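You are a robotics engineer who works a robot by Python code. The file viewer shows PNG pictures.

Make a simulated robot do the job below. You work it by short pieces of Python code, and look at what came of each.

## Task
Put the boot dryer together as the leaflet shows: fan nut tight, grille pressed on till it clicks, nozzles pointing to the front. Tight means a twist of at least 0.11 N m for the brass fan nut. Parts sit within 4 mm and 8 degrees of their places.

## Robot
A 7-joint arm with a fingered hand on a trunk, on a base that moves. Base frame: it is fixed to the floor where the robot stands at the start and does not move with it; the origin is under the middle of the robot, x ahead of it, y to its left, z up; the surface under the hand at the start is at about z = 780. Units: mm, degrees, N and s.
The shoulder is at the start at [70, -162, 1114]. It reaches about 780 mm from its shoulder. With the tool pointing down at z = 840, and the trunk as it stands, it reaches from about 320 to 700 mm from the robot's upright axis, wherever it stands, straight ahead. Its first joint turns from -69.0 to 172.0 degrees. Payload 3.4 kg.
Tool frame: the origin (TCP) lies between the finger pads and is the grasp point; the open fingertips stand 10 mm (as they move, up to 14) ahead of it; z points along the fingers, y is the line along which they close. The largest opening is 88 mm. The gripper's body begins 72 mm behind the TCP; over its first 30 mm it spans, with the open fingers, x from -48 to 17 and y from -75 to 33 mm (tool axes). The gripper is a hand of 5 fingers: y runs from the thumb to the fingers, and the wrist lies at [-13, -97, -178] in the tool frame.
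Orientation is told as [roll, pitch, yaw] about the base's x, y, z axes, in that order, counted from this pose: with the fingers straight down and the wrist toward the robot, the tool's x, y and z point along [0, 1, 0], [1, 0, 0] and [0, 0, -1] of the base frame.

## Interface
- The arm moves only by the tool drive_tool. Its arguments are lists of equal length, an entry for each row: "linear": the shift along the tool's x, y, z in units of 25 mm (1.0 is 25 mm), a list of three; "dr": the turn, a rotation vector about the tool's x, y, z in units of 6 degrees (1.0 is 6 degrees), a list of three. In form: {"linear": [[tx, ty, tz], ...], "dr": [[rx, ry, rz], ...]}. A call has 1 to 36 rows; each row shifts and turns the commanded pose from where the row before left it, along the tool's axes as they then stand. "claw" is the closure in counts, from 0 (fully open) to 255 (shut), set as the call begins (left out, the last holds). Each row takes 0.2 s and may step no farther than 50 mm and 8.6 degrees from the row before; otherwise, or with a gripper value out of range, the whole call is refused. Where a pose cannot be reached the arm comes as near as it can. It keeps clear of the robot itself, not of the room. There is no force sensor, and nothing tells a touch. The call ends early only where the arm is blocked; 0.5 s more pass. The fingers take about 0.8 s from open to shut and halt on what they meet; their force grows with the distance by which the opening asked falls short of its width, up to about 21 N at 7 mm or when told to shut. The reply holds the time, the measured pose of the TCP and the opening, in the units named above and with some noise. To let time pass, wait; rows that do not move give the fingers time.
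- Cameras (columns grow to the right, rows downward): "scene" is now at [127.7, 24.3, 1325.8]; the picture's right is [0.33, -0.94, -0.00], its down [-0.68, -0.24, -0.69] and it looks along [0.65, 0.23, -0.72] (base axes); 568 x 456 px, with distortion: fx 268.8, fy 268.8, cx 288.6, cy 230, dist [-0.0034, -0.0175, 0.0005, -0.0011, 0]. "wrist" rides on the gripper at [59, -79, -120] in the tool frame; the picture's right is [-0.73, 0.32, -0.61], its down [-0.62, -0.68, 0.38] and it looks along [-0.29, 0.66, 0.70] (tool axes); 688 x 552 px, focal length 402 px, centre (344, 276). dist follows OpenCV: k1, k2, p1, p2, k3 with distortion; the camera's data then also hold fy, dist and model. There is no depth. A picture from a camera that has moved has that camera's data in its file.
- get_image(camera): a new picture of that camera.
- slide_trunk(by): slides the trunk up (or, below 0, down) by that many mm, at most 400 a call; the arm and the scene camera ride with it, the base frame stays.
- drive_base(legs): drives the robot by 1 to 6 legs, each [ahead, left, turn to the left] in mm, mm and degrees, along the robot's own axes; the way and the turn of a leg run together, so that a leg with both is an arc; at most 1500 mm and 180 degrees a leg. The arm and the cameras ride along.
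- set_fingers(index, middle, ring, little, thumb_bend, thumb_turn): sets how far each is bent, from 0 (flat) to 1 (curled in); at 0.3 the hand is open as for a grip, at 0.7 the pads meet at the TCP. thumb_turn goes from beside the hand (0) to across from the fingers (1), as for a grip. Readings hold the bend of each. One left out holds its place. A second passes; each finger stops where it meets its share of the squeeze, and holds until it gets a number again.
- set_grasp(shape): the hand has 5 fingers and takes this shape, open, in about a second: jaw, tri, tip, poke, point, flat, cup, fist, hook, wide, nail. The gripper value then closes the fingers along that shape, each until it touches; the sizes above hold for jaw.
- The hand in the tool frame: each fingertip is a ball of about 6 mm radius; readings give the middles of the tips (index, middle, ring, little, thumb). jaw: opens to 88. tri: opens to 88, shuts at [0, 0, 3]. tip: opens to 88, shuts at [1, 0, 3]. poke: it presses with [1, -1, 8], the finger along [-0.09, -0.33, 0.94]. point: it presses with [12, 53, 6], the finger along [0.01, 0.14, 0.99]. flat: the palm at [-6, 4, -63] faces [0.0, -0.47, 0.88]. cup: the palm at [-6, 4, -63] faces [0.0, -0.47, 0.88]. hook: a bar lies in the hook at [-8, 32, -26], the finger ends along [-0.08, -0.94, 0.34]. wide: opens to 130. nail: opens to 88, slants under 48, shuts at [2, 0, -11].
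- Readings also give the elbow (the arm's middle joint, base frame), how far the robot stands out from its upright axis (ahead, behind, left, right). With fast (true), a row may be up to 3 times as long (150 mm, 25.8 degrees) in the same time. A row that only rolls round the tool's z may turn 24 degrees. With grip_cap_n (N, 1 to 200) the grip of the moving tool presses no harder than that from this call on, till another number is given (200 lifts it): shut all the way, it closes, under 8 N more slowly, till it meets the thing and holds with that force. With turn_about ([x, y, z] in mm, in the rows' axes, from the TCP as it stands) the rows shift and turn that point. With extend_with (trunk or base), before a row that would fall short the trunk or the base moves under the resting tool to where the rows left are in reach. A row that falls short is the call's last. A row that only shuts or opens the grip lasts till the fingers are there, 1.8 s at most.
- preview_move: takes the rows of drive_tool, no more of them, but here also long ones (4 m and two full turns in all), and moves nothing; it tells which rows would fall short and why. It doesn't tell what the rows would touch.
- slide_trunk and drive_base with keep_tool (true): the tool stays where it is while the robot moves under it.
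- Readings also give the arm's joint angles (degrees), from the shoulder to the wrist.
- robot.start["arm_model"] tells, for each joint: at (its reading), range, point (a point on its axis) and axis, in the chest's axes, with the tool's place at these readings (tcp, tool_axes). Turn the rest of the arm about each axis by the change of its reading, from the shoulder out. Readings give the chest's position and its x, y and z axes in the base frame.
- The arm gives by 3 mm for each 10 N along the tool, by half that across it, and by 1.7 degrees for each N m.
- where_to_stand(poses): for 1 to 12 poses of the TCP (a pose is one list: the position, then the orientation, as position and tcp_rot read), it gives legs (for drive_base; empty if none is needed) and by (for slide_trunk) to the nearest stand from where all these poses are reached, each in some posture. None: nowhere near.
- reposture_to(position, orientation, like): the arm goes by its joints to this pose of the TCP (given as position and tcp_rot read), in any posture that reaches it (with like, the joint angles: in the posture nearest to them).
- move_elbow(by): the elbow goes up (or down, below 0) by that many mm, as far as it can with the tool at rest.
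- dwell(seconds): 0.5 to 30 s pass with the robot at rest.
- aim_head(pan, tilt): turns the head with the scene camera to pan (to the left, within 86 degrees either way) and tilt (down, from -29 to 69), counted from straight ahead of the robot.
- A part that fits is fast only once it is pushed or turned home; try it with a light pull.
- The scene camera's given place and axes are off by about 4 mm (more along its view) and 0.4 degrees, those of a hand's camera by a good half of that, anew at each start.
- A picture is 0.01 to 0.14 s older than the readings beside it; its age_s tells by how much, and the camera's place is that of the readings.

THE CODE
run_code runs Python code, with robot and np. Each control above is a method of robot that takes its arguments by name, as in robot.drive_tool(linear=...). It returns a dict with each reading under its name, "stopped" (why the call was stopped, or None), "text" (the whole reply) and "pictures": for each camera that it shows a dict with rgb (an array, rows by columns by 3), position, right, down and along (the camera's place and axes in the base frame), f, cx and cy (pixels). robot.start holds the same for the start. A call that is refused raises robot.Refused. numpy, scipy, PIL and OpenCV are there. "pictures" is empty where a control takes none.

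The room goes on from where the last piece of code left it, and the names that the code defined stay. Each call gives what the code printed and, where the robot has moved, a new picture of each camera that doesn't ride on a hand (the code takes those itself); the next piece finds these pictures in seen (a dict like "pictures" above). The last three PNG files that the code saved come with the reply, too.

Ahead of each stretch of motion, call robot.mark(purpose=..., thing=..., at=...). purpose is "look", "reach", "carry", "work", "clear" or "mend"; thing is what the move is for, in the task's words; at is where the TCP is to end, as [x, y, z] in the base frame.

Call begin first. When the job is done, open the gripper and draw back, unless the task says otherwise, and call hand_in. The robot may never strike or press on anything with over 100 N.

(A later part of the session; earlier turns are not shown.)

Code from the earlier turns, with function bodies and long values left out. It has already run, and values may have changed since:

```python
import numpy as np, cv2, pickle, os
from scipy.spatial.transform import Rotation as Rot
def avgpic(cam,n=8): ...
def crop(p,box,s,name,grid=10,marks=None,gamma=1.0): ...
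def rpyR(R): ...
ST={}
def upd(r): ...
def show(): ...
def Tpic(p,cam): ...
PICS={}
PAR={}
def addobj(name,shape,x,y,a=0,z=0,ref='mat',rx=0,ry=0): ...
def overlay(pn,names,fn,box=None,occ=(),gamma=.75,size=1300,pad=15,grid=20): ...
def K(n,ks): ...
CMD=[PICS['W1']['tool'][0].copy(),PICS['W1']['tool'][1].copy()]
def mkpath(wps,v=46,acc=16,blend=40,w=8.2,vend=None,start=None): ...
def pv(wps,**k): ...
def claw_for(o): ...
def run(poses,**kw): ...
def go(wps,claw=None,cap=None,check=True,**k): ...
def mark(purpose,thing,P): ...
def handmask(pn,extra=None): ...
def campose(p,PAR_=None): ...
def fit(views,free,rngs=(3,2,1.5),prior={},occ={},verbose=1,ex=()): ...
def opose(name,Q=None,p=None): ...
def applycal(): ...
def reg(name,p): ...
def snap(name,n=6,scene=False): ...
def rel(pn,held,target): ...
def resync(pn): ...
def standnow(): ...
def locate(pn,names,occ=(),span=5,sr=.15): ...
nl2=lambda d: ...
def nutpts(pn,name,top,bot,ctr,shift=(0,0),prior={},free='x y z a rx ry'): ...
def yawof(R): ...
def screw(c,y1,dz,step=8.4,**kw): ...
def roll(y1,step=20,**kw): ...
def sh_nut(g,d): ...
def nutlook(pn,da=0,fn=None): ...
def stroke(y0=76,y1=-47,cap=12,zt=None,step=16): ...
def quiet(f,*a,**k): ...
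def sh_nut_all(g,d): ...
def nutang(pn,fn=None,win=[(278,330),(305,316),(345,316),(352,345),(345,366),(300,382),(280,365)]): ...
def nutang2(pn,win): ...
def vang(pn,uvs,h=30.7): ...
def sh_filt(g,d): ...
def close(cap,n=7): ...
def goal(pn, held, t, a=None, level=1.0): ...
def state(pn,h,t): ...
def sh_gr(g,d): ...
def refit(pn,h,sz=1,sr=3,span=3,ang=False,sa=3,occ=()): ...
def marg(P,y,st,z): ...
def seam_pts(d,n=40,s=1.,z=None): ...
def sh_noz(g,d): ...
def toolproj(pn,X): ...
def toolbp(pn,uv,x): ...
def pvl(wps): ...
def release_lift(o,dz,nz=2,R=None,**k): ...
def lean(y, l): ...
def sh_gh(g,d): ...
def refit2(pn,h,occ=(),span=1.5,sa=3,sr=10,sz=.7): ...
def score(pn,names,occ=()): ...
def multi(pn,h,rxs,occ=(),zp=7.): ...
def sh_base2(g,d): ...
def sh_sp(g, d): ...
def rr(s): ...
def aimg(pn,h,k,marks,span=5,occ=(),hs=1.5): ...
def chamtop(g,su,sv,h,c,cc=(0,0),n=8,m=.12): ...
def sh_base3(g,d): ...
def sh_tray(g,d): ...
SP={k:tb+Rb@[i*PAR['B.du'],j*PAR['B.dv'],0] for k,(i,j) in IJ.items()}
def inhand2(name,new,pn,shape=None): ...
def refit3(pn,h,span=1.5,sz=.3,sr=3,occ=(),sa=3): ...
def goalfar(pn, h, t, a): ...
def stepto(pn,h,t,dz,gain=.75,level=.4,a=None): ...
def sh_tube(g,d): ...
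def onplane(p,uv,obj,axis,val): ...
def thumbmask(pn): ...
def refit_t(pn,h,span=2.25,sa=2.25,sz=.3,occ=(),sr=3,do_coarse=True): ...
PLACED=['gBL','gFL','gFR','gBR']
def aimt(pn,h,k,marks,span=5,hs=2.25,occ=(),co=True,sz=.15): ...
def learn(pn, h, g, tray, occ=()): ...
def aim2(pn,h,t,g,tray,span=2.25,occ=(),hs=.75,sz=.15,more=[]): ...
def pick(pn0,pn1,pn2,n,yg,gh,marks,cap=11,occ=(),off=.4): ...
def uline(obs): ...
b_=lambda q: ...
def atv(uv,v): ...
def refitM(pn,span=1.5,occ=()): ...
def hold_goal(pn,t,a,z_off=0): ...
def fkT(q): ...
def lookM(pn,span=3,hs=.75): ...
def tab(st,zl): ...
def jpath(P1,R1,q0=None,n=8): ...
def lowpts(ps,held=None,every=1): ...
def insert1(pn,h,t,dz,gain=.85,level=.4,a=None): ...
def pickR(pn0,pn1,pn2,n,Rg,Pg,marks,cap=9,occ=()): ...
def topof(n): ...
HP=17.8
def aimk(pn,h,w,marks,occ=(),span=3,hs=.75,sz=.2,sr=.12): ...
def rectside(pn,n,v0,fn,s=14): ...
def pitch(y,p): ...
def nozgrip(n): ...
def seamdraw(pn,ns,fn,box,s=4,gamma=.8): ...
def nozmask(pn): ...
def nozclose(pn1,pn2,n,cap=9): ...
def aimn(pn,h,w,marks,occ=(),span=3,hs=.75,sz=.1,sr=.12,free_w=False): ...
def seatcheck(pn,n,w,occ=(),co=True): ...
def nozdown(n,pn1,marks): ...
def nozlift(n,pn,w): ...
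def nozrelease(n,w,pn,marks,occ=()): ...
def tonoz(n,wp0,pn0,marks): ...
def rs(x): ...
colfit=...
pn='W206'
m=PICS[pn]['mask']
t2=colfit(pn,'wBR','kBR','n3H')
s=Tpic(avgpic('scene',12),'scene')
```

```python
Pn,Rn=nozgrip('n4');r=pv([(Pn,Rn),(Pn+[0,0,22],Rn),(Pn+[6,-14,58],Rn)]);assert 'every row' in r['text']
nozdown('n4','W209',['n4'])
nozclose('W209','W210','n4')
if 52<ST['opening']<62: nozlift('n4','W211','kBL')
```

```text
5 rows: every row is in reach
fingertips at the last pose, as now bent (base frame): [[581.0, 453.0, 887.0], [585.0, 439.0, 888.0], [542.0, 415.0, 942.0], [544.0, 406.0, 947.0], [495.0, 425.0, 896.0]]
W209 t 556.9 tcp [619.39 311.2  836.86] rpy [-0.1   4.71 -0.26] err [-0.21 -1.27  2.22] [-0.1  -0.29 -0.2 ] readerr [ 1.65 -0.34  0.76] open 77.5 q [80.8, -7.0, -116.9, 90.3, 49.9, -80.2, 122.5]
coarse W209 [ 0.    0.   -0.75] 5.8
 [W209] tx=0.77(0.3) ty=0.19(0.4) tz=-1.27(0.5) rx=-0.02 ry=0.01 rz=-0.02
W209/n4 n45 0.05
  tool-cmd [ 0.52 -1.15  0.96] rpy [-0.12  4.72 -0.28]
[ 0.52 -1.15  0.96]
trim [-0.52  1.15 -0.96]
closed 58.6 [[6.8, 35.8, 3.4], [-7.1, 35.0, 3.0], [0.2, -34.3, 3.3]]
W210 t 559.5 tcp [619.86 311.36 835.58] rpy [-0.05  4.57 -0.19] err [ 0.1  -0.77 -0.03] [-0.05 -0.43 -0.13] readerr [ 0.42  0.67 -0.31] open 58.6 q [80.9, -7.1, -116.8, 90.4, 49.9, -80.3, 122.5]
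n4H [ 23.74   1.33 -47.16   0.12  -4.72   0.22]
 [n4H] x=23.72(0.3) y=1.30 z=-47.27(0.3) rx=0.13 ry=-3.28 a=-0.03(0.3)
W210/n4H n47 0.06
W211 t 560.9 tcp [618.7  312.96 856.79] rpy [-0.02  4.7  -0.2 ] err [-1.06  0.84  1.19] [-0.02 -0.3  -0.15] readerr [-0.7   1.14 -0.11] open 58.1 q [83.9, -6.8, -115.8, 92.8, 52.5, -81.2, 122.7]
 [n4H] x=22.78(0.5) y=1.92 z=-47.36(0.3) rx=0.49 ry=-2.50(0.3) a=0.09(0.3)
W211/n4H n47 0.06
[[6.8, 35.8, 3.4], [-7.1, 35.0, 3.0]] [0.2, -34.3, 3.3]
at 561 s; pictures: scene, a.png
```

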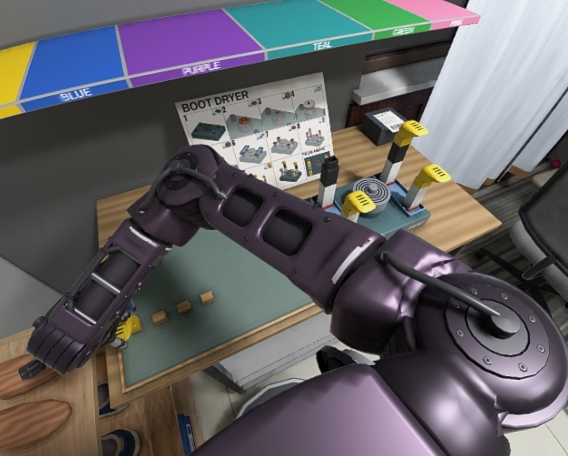

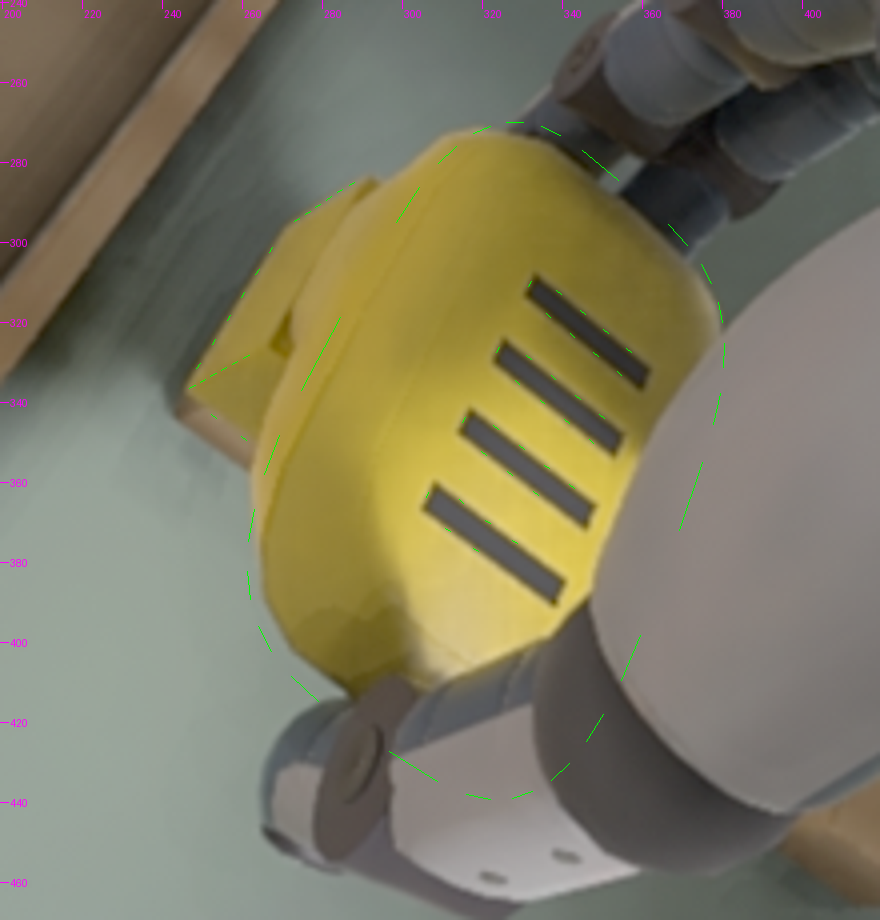

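```python
t=topof('kBL');P,R=goalfar('W211','n4H',t+[0,0,HP+25],0.3);print(t,P,rpyR(R))
P=P+[2,0,-1.5]
wp=[((628,296,893),pitch(0,6)),((700,70,1025),R),(P+[-2,40,14],R),(P,R)]
kw=dict(v=42,acc=12,vend=9,blend=35)
r=pv(wp+[(P-[0,0,46],R)],**kw)
if 'every row' in r['text']:
    go(wp,**kw);snap('W212');pn='W212';show();print(ST['fingertips'])
    mk=['wBL','gBL','tAS','grL'];oc=['nFL','wFL']
    t=aimn(pn,'n4H','kBL',mk,span=5.25,hs=2.25,sz=.3,occ=oc)
    overlay(pn,['n4H','kBL','wBL','gBL','tAS','grL','nFL'],'a.png',box=(50,220,480,552),occ=['wFL'])
```

```text
[ 746.88 -222.12  976.73] [ 726.2  -223.71 1067.85] [-0.49  2.5   0.2 ]
20 rows: every row is in reach
fingertips at the last pose, as now bent (base frame): [[790.0, -33.0, 1020.0], [793.0, -47.0, 1020.0], [760.0, -68.0, 1080.0], [763.0, -78.0, 1085.0], [724.0, -56.0, 1023.0]]
W212 t 565.8 tcp [ 725.12 -222.2  1072.35] rpy [-0.59  2.24 -0.13] err [-3.07  1.51  6.  ] [-0.09 -0.26 -0.33] readerr [-3.68  1.87  5.05] open 57.7 q [135.9, 91.5, -123.7, 112.5, 74.2, -72.7, 33.7]
t 565.8 posT [ 724.51 -221.84 1071.4 ] rpyT [-0.6  2.2 -0.1] open 57.7 
 q [135.9, 91.5, -123.7, 112.5, 74.2, -72.7, 33.7] elbT [ 405.31 -343.58 1196.8 ] chestT [ 223.72   97.2  1198.6 ] hd 11.299999999999999
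[[6.8, 35.8, 3.4], [-7.1, 35.0, 3.0], [-20.9, -3.8, -55.3], [-30.9, -3.5, -59.7], [0.2, -34.3, 3.3]]
 [n4H] x=22.59(0.3) y=2.43 z=-47.47(0.3) rx=0.98 ry=-1.90 a=0.07(0.3)
W212/n4H n52 0.09
coarse W212 [ 0.75 -0.75 -2.25] 5.75
 [W212] tx=0.12(0.3) ty=0.68 tz=-2.23 rx=-0.23 ry=-0.14 rz=-0.21
W212/kBL n105 0.25 | W212/wBL n54 0.30 | W212/gBL n62 0.21 | W212/tAS n35 0.31 | W212/grL n144 0.16
  tool-cmd [-2.88  1.41  4.19] rpy [-0.82  2.1  -0.36]
  to target [  0.72  -1.44 -45.52] tilt/yaw [ 0.16  0.2  -0.28] tips
at 566 s; pictures: scene, a.png
```

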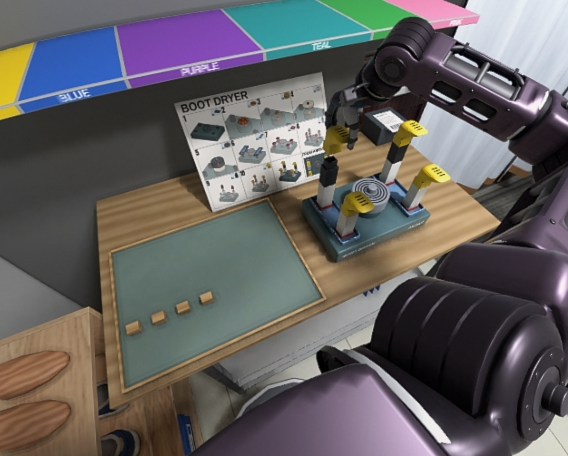

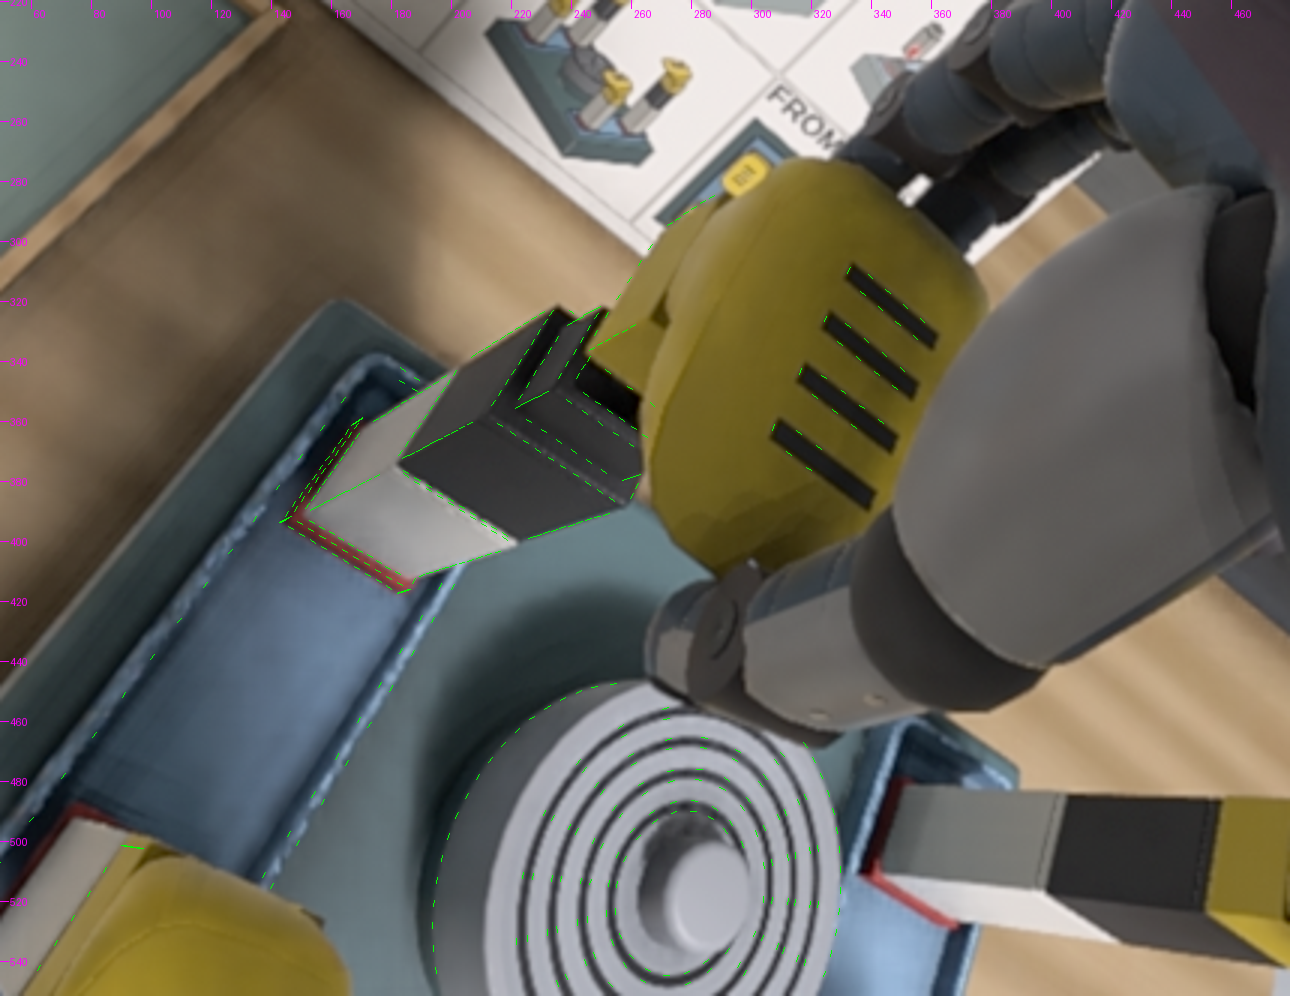

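```python
bias=np.array([.6,-.45,0])
P,R=stepto('W212','n4H',t-bias,HP+4,gain=.85,level=.7,a=.4)
go([(P+[0,0,6],R),(P,R)],v=9,acc=6,vend=3,blend=4)
snap('W213');mk=['wBL','gBL','tAS','grL','wBR','kBR'];t=aimn('W213','n4H','kBL',mk,span=2.25,sz=.3,occ=oc+['nBR'])
overlay('W213',['n4H','kBL','wBL','gBL'],'a.png',box=(130,260,400,450),gamma=.55)
```

```text
W213 t 567.2 tcp [ 725.48 -222.43 1046.57] rpy [-0.52  2.24  0.34] err [-2.72  2.27  3.98] [ 0.09 -0.12 -0.54] readerr [-3.41  2.28  2.61] open 57.7 q [132.8, 92.4, -125.3, 113.0, 71.9, -68.5, 34.2]
 [n4H] x=22.56(0.3) y=2.43 z=-47.57(0.3) rx=1.12 ry=-1.81 a=-0.23(0.3)
W213/n4H n53 0.13
coarse W213 [ 0.   -0.75 -0.75] 5.96
 [W213] tx=0.80 ty=0.47 tz=-2.10 rx=-0.25 ry=0.02 rz=-0.13
W213/kBL n69 0.35 | W213/wBL n53 0.45 | W213/gBL n62 0.41 | W213/tAS n32 0.56 | W213/grL n129 0.26 | W213/wBR n67 0.14 | W213/kBR n63 0.39
  tool-cmd [-2.11  2.03  2.11] rpy [-0.77  2.27  0.2 ]
  to target [  0.14  -1.31 -19.51] tilt/yaw [ 0.35  0.46 -0.02] tips
at 567 s; pictures: scene, a.png
```

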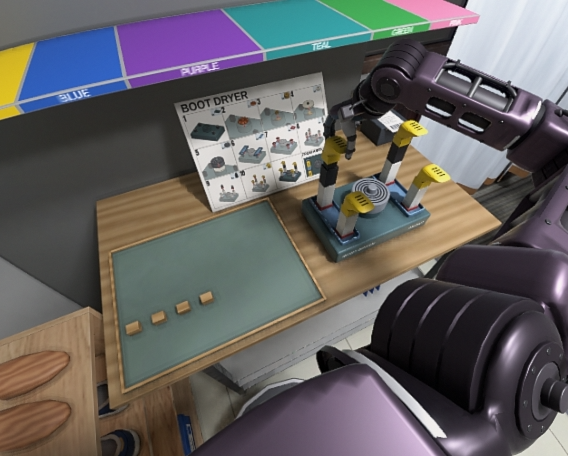

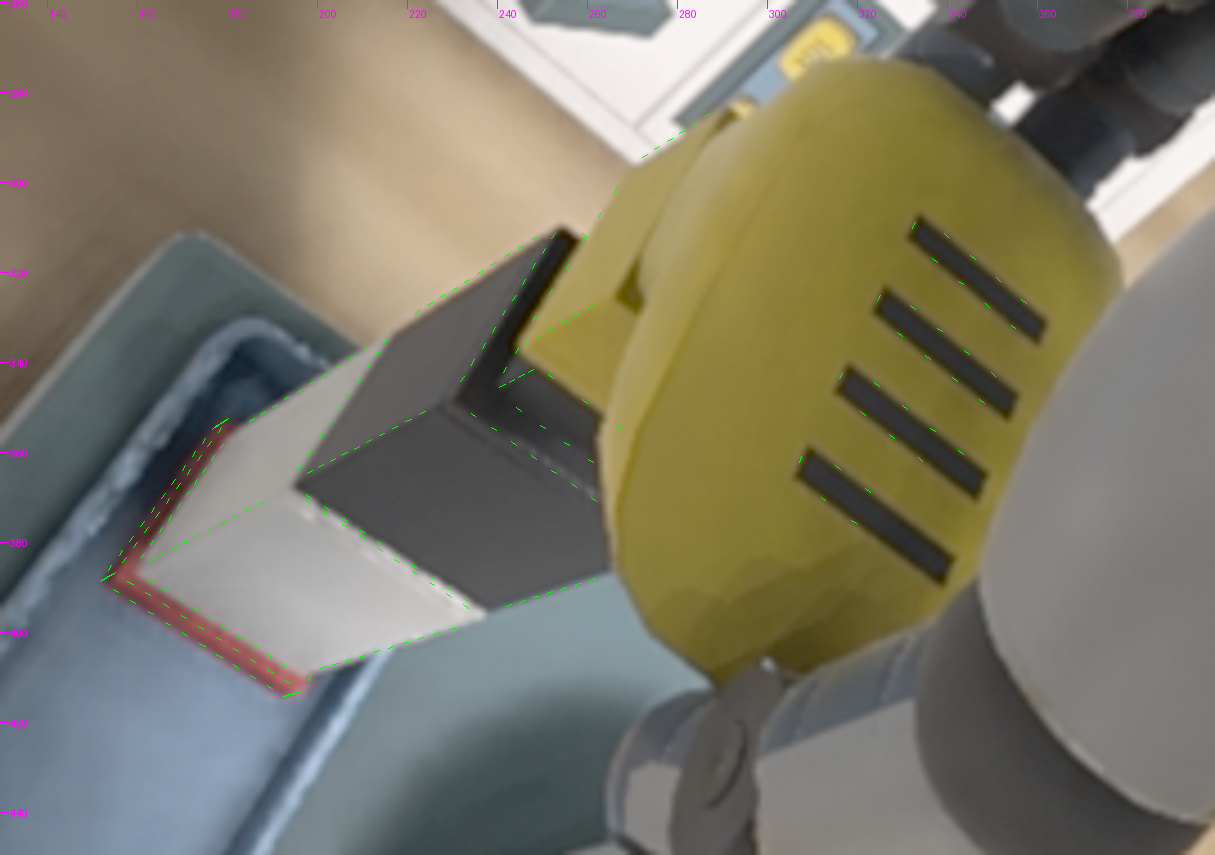

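```python
pn='W213';print([round(PAR[k],2) for k in K('wBL','x y a rx ry')+K('kBL','x y z a rx ry')])
pr={k:(PAR[k],.3) for k in K('wBL','x y')+K('kBL','x y')};pr.update({k:(PAR[k],.25) for k in K('wBL','rx ry')+K('kBL','rx ry')})
fit({'W213':['wBL','kBL'],'W212':['wBL','kBL']},K('wBL','x y a rx ry')+K('kBL','x y a rx ry'),rngs=(2,1.5,1.2),prior=pr,occ={'W213':['n4H'],'W212':['n4H']})
t=topof('kBL');print(t,Rot.from_matrix(opose('kBL')[0]).as_euler('xyz',degrees=True));state('W213','n4H',t)
overlay('W213',['n4H','kBL','wBL'],'a.png',box=(185,280,305,400),gamma=.5)
```

```text
[52.09, 104.56, 0.76, 0.33, 0.07, 0.58, 0.51, 74.27, 0.03, -0.2, -0.3]
 [wBL] x=51.86 y=104.56 a=1.33(0.4) rx=0.33 ry=0.50 [kBL] x=0.25 y=0.21 a=-0.60(0.4) rx=-0.40 ry=-0.69
W213/wBL n57 0.19 | W213/kBL n68 0.21 | W212/wBL n57 0.18 | W212/kBL n103 0.24
[ 746.94 -222.25  976.73] [-0.06 -0.19  0.67]
  to target [  0.19  -1.44 -19.51] tilt/yaw [ 0.35  0.46 -0.02] tips
at 567 s; pictures: a.png
```

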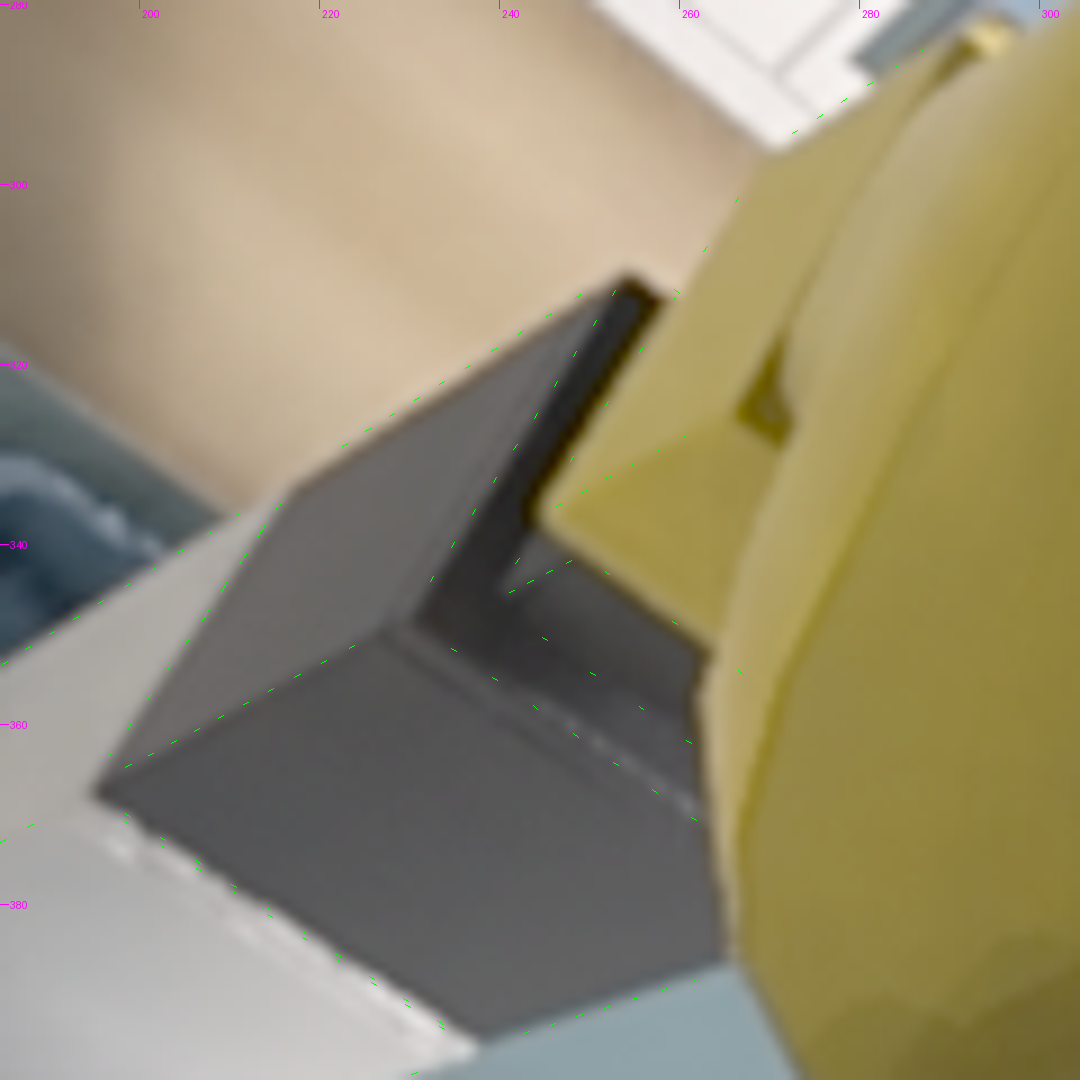

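```python
ry0=PAR['n4H.ry']
P,R=stepto('W213','n4H',t-[.4,-.3,0],HP-4.5,gain=.9,level=.4,a=.4);z0=CMD[0][2]
run([(np.r_[P[:2],z0],R),(np.r_[P[:2],z0-.3],R)]+[(np.r_[P[:2],z],R) for z in np.linspace(z0-1.2,P[2],5)])
snap('W214');t=aimn('W214','n4H','kBL',mk,span=2.25,sz=.3,hs=1.5,occ=oc+['nBR']);pn='W214'
d=rel(pn,'n4H',t)
if d[2]>-14.7 and np.abs(d[:2]-[.4,-.3]).max()<1.3 and abs(PAR['n4H.ry']-ry0)<1.5:
    go([(CMD[0]+[(d[0]-.4)*.4,(d[1]+.3)*.4,d[2]-.3],None)],v=5,acc=4,vend=2)
    snap('W215');t=aimn('W215','n4H','kBL',mk,span=3,sz=.3,hs=1.5,occ=oc+['nBR']);pn='W215'
overlay(pn,['n4H','kBL','wBL','gBL'],'a.png',box=(130,260,400,450),gamma=.55)
```

```text
W214 t 569.1 tcp [ 725.06 -224.92 1040.15] rpy [-1.07  1.94  0.83] err [-2.81  0.84  3.83] [-0.31 -0.25 -0.45] readerr [-2.78  2.04  3.18] open 56.0 q [132.0, 92.9, -125.5, 113.4, 70.9, -67.6, 33.8]
 [n4H] x=21.71(0.3) y=3.16 z=-47.66(0.3) rx=2.23 ry=-0.95 a=-0.70(0.3)
W214/n4H n52 0.13
coarse W214 [-0.75  0.    0.  ] 5.99
 [W214] tx=0.41 ty=0.97 tz=-1.56 rx=-0.21 ry=0.07 rz=-0.14
W214/kBL n67 0.18 | W214/wBL n60 0.24 | W214/gBL n63 0.43 | W214/tAS n37 0.61 | W214/grL n127 0.25 | W214/wBR n67 0.14 | W214/kBR n60 0.39
  tool-cmd [-2.69  1.17  2.41] rpy [-1.28  2.01  0.68]
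  to target [  1.76   0.01 -13.54] tilt/yaw [ 0.94  1.07 -0.02] tips
at 569 s; pictures: scene, a.png
```

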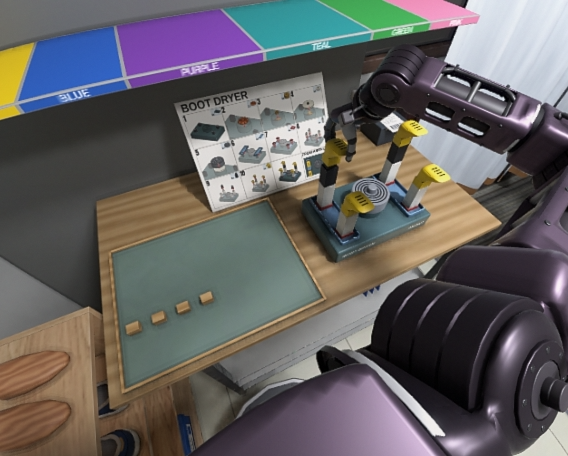

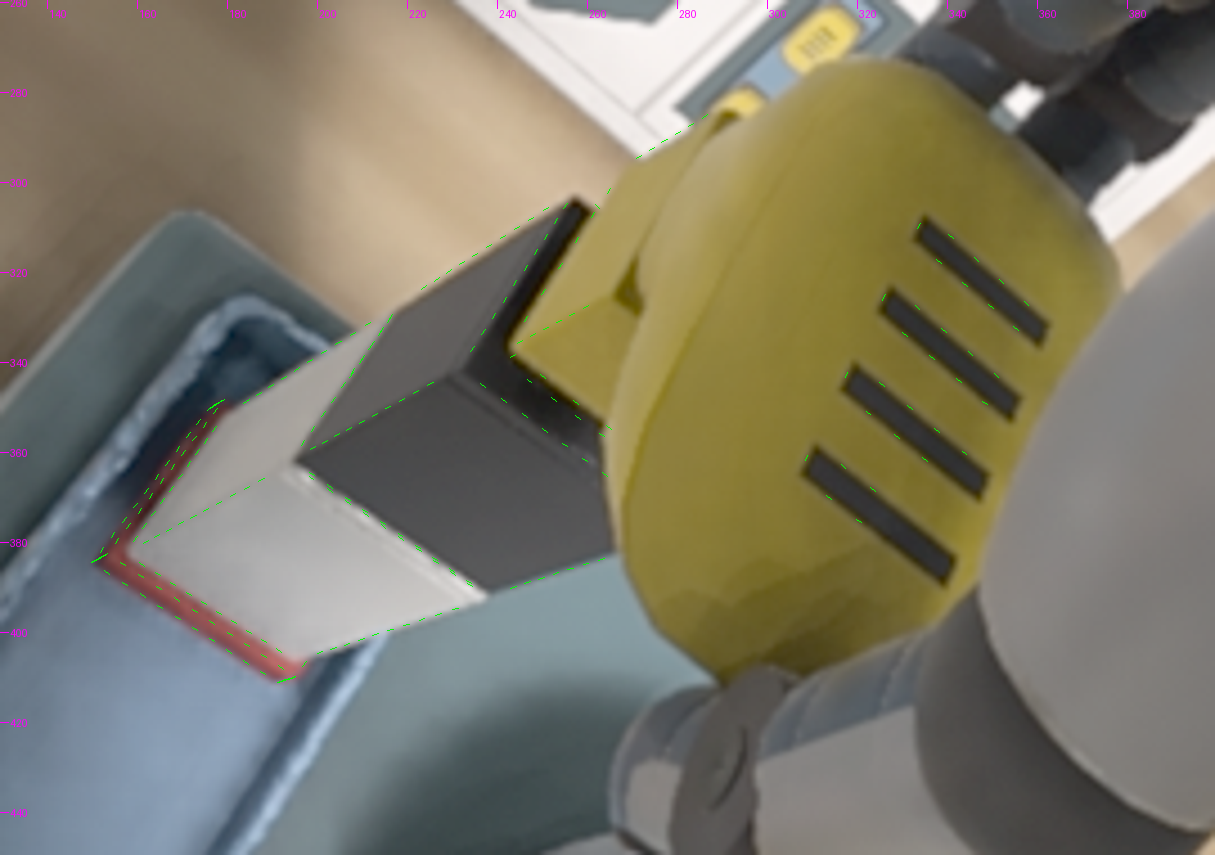

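```python
P,R=stepto('W214','n4H',t-[.9,-.4,0],-.2,gain=.9,level=.8,a=.5);z0=CMD[0][2];print(P-CMD[0])
run([(np.r_[P[:2],z0-.5],R)]+[(np.r_[P[:2],z0+(P[2]-z0)*f],R) for f in(.12,.3,.52,.74,.9,1)])
snap('W215');t=aimn('W215','n4H','kBL',mk,span=3,sz=.3,hs=1.5,occ=oc+['nBR']);pn='W215';print(ST['fingertips'])
overlay(pn,['n4H','kBL','wBL','gBL'],'a.png',box=(130,260,400,450),gamma=.55)
```

```text
[  0.07   0.81 -14.02]
W215 t 571.0 tcp [ 725.49 -223.   1027.14] rpy [-1.61  1.03  1.27] err [-2.45  1.95  4.84] [-0.08 -0.32 -0.52] readerr [-3.42  0.95  4.9 ] open 55.9 q [130.2, 93.5, -126.5, 114.1, 68.5, -64.6, 34.5]
 [n4H] x=21.97(0.3) y=2.57 z=-47.67(0.3) rx=1.74 ry=-1.01 a=-0.50(0.3)
W215/n4H n52 0.07
coarse W215 [ 0.   -1.5  -0.75] 5.98
 [W215] tx=0.23 ty=-0.77 tz=-1.04 rx=-0.12 ry=-0.00 rz=-0.10
W215/kBL n59 0.23 | W215/wBL n58 0.31 | W215/gBL n60 0.52 | W215/tAS n33 0.44 | W215/grL n120 0.28 | W215/wBR n65 0.16 | W215/kBR n54 0.91
  tool-cmd [-2.32  0.8   3.93] rpy [-1.73  1.03  1.17]
  to target [ 0.24  0.35 -1.39] tilt/yaw [0.01 0.02 0.68] tips 
[[6.8, 35.8, 3.4], [-7.8, 35.3, 3.2], [-20.7, -2.3, -55.1], [-30.9, -3.5, -59.7], [-0.2, -32.7, 2.4]]
at 571 s; pictures: scene, a.png
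```

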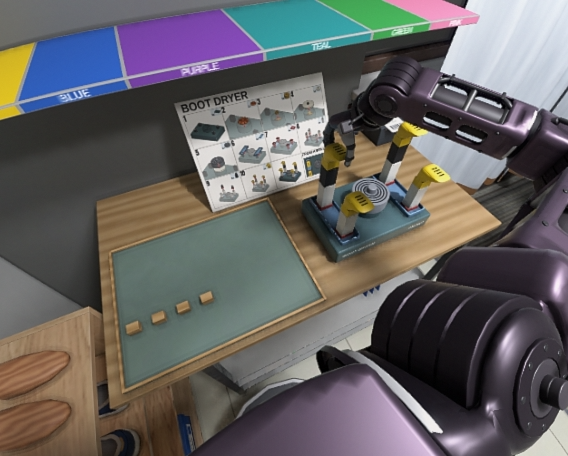

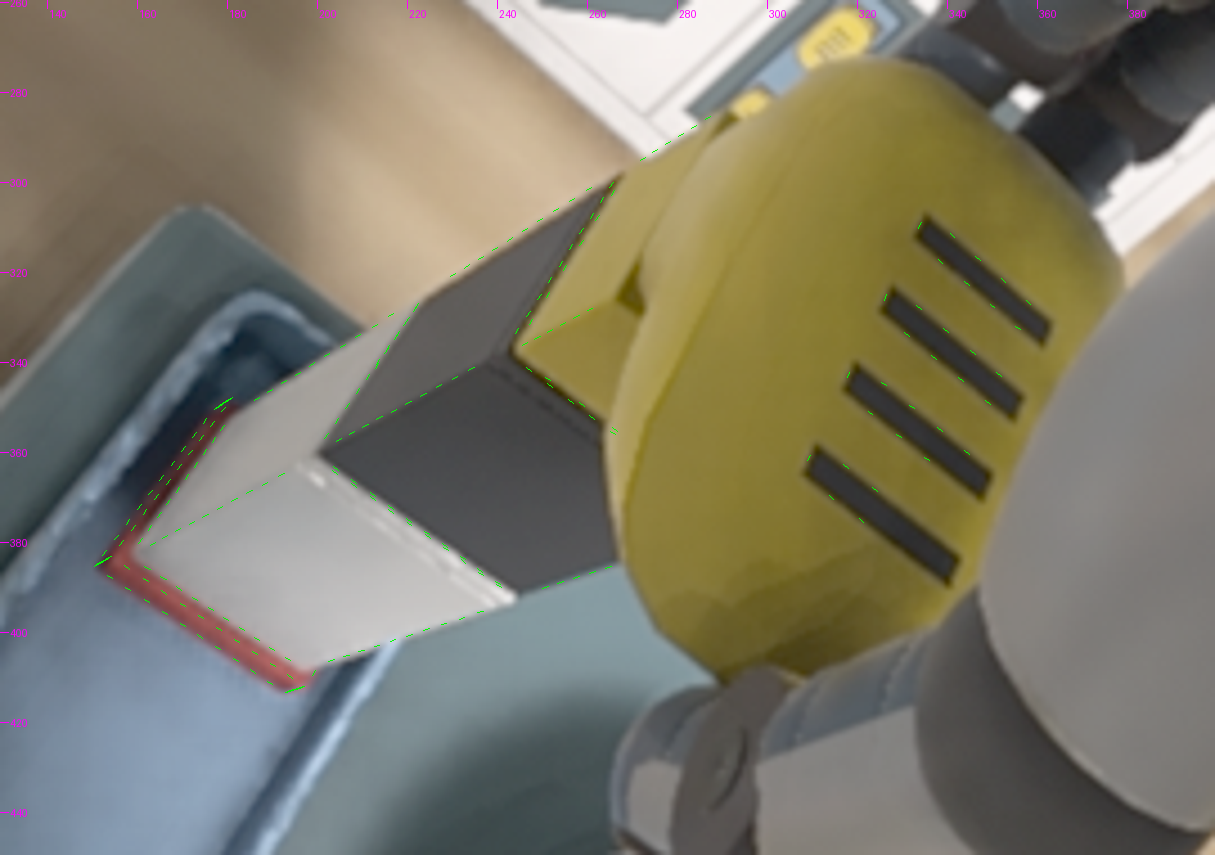

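```python
addobj('nBL','Nz',0,0,0,53.8,ref='kBL');PLACED.append('nBL')
mark('clear','nozzle',CMD[0]+[0,0,48])
ps=[(CMD[0]+[0,0,-.5],CMD[1].copy())]*3;ps+=mkpath([(CMD[0]+[0,0,48],None)],v=26,acc=10,vend=20,start=ps[-1])
run(ps,claw=claw_for(78),grip_cap_n=200)
pn='W216';snap(pn);handmask(pn);locate(pn,mk,occ=['nBL','kBL','nBR','nFL','wFL'],span=3);resync(pn)
seatcheck(pn,'nBL','kBL')
overlay(pn,['nBL','kBL','wBL','nBR','kBR','wBR'],'b.png',box=(100,260,560,552),occ=['nFL'])
s=Tpic(avgpic('scene',12),'scene');crop(s,(285,105,465,275),7,'c.png',grid=10,gamma=.8)
```

```text
W216 t 573.5 tcp [ 725.28 -222.2  1077.59] rpy [-1.55  1.09  1.35] err [-2.66  2.75  7.3 ] [-0.02 -0.26 -0.44] readerr [-2.09  3.51  5.7 ] open 79.3 q [132.9, 91.8, -119.9, 113.1, 73.9, -72.6, 32.2]
coarse W216 [ 0.   -0.75 -1.5 ] 6.03
 [W216] tx=0.70(0.4) ty=-0.37(0.3) tz=-3.43(0.3) rx=-0.13 ry=0.01 rz=-0.15
W216/wBL n59 0.28 | W216/gBL n61 0.33 | W216/tAS n36 0.46 | W216/grL n103 0.22 | W216/wBR n67 0.14 | W216/kBR n57 0.33
  tool-cmd [-2.14  1.91  3.99] rpy [-1.68  1.1   1.2 ]
 [nBL] x=-0.15(0.4) y=0.05 z=54.37(0.6) a=0.58(0.5) rx=-0.32(0.3) ry=-0.01(0.4) [kBL] x=0.17 y=0.07 a=-1.09(0.3) rx=0.23 ry=-0.18(0.3)
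W216/nBL n59 0.17 | W216/kBL n48 0.15
at 574 s; pictures: scene, b.png, c.png
```

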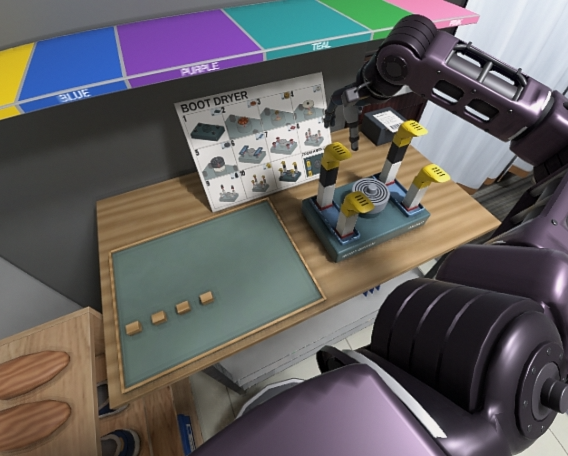

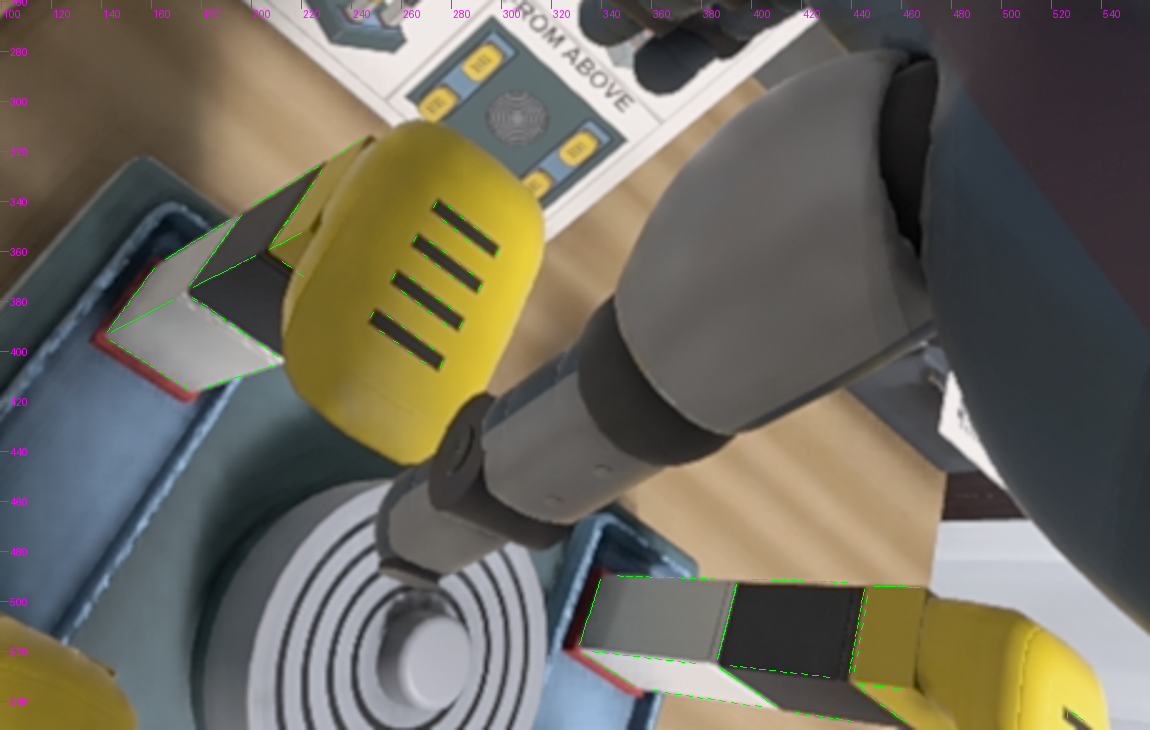

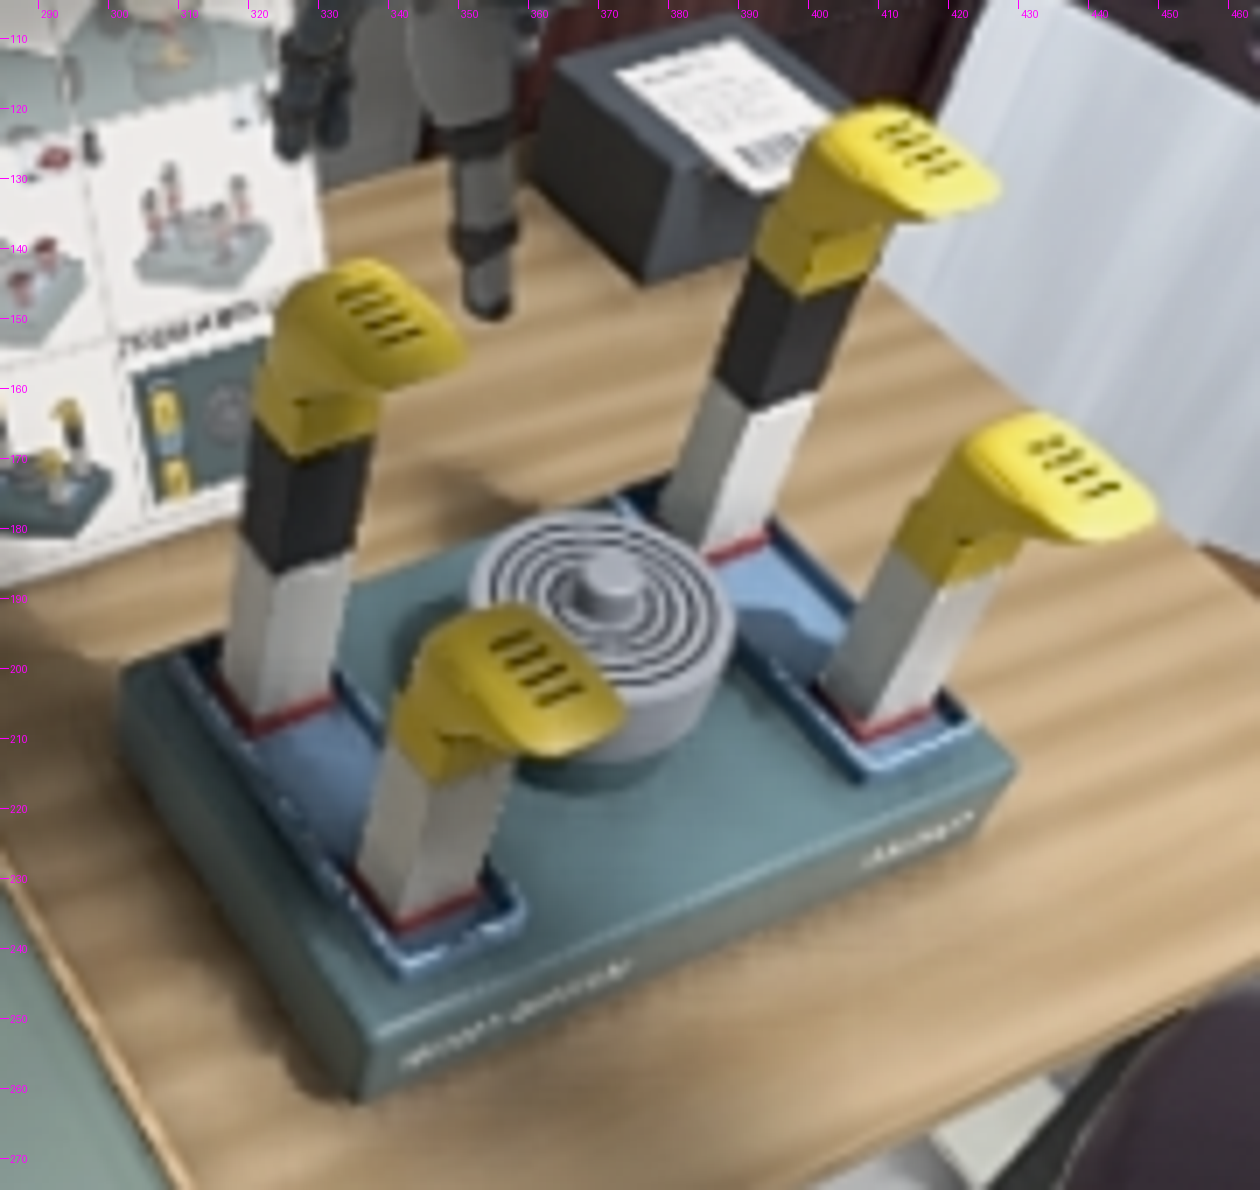

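```python
p=PICS['W216'];Pt,Rt=p['tool'];o,Rc=campose(p);ol=Rt.T@(o-Pt);Rl=Rt.T@Rc;M=p['mask']
M=cv2.dilate(M.astype(np.uint8),np.ones((15,15)))>0
pts=np.array([SP[k]+[0,0,z] for k in SP for z in(13,87)]+[SP[k]+[0,0,141] for k in('BL','BR')]+[[694,-326,890]])
st,zs=standnow();res_=[]
for u in(600,640,680,720):
  for v in(-60,-20,20,60):
    for z in(1020,1060,1100):
      for y in(-45,-30,-15,0):
        for l in(0,15,30):
            R=lean(y,l);P=np.array([u,v,z],float);x=(pts-(P+R@ol))@(R@Rl);uv=x[:,:2]/x[:,2:]*402+[344,276]
            ok=(x[:,2]>0)&(uv[:,0]>15)&(uv[:,0]<670)&(uv[:,1]>15)&(uv[:,1]<535);ii=np.where(ok)[0];ok[ii]=~M[uv[ii,1].astype(int),uv[ii,0].astype(int)]
            if ok.sum()>=8:
                m=marg(P,R,st,zs)
                if m>5:res_.append((int(ok.sum()),round(m),u,v,z,y,l))
res_.sort(key=lambda r:(-r[0],abs(r[5])+r[6],-r[1]));print(res_[:20])
```

```text
[]
at 574 s; pictures: none, as the robot has not moved
```

```python
res_=[]
for u in(520,560,600,640,680,720):
  for v in(-220,-160,-100,-40,20,80):
    for z in(1000,1050,1100):
      for y in(-60,-45,-30,-15,0):
        for l in(0,15,30):
          for pt in(0,-15,-30):
            R=lean(y,l)@Rot.from_rotvec([np.radians(pt),0,0]).as_matrix();P=np.array([u,v,z],float)
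            if np.min(np.linalg.norm(P-np.array([[620,-222,970],[725,-222,1025]]),axis=1))<130:continue
            x=(pts-(P+R@ol))@(R@Rl);uv=x[:,:2]/x[:,2:]*402+[344,276]
            ok=(x[:,2]>0)&(uv[:,0]>15)&(uv[:,0]<670)&(uv[:,1]>15)&(uv[:,1]<535);ii=np.where(ok)[0];ok[ii]=~M[uv[ii,1].astype(int),uv[ii,0].astype(int)]
            if ok.sum()>=7:
                m=marg(P,R,st,zs)
                if m>4:res_.append((int(ok.sum()),round(m),u,v,z,y,l,pt,''.join('#' if k else '.' for k in ok)))
res_.sort(key=lambda r:(-r[0],abs(r[5])+r[6]-r[7],-r[1]))
for r in res_[:25]:print(r)
print(len(res_))
```

```text
(11, 5, 600, -220, 1100, -45, 15, 0, '###########')
(11, 12, 520, 80, 1050, -60, 15, 0, '###########')
(11, 11, 520, 80, 1100, -60, 15, 0, '###########')
(11, 10, 520, 80, 1000, -60, 15, 0, '###########')
(11, 5, 520, 20, 1100, -60, 15, 0, '###########')
(11, 6, 520, 80, 1050, -60, 30, 0, '###########')
(11, 4, 520, 20, 1100, -60, 15, -15, '###########')
(11, 4, 520, 20, 1100, -45, 30, -15, '###########')
(11, 5, 520, 20, 1050, -60, 30, -15, '###########')
(11, 5, 520, 20, 1100, -60, 30, -15, '###########')
(10, 9, 560, 80, 1000, -60, 15, 0, '####.######')
(10, 6, 520, 20, 1100, -45, 30, 0, '#####.#####')
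(10, 6, 560, 20, 1000, -60, 15, 0, '####.######')
(10, 4, 560, 20, 1100, -60, 15, 0, '#####.#####')
(10, 7, 520, 80, 1000, -60, 30, 0, '########.##')
(10, 5, 560, 20, 1100, -45, 30, -15, '#########.#')
(10, 4, 520, 80, 1100, -60, 15, -15, '#####.#####')
(9, 5, 520, 80, 1100, -60, 0, 0, '####..#####')
(9, 10, 520, 80, 1050, -45, 30, 0, '####..#####')
(9, 8, 520, 80, 1100, -45, 30, 0, '####..#####')
(9, 8, 560, 80, 1050, -60, 15, 0, '####..#####')
(9, 7, 520, 20, 1000, -45, 30, 0, '####..#####')
(9, 7, 520, 20, 1050, -45, 30, 0, '####..#####')
(9, 7, 560, 80, 1100, -60, 15, 0, '####..#####')
(9, 6, 520, 80, 1100, -60, 0, -15, '####..#####')
50
at 574 s; pictures: none, as the robot has not moved
```

```python
Pe=np.array([570,-450,1135.]);wp=[(CMD[0]+[-25,-35,40],None),(Pe,lean(-15,0))]
kw=dict(v=40,acc=13,vend=9,blend=35)
r=pv(wp,**kw)
if 'every row' in r['text']:
    mark('clear','boot dryer',Pe)
    go(wp,**kw);upd(robot.dwell(seconds=1.0));snap('W217');show()
    s=Tpic(avgpic('scene',16),'scene');reg('S7',s);applycal()
    crop(s,(285,105,465,275),7,'c.png',grid=10,gamma=.8)
    crop(PICS['W217'],(0,0,688,552),2,'a.png',grid=40,gamma=.8)
```

```text
11 rows: every row is in reach
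fingertips at the last pose, as now bent (base frame): [[702.0, -300.0, 1133.0], [701.0, -315.0, 1132.0], [650.0, -326.0, 1182.0], [648.0, -335.0, 1188.0], [611.0, -304.0, 1132.0]]
W217 t 577.9 tcp [ 566.36 -449.56 1136.01] rpy [  0.04  -0.23 -15.18] err [-3.64  0.44  1.01] [-0.02 -0.23 -0.18] readerr [-2.12  0.04 -0.2 ] open 79.3 q [99.6, 118.8, -69.7, 94.6, 86.9, -81.7, 0.5]
t 577.9 posT [ 567.88 -449.96 1134.8 ] rpyT [  0.1  -0.2 -15.3] open 79.3 
 q [99.6, 118.8, -69.7, 94.6, 86.9, -81.7, 0.5] elbT [ 255.84 -346.63 1191.6 ] chestT [ 222.8   96.8 1200.1] hd 11.299999999999999
at 578 s; pictures: scene, c.png, a.png
```

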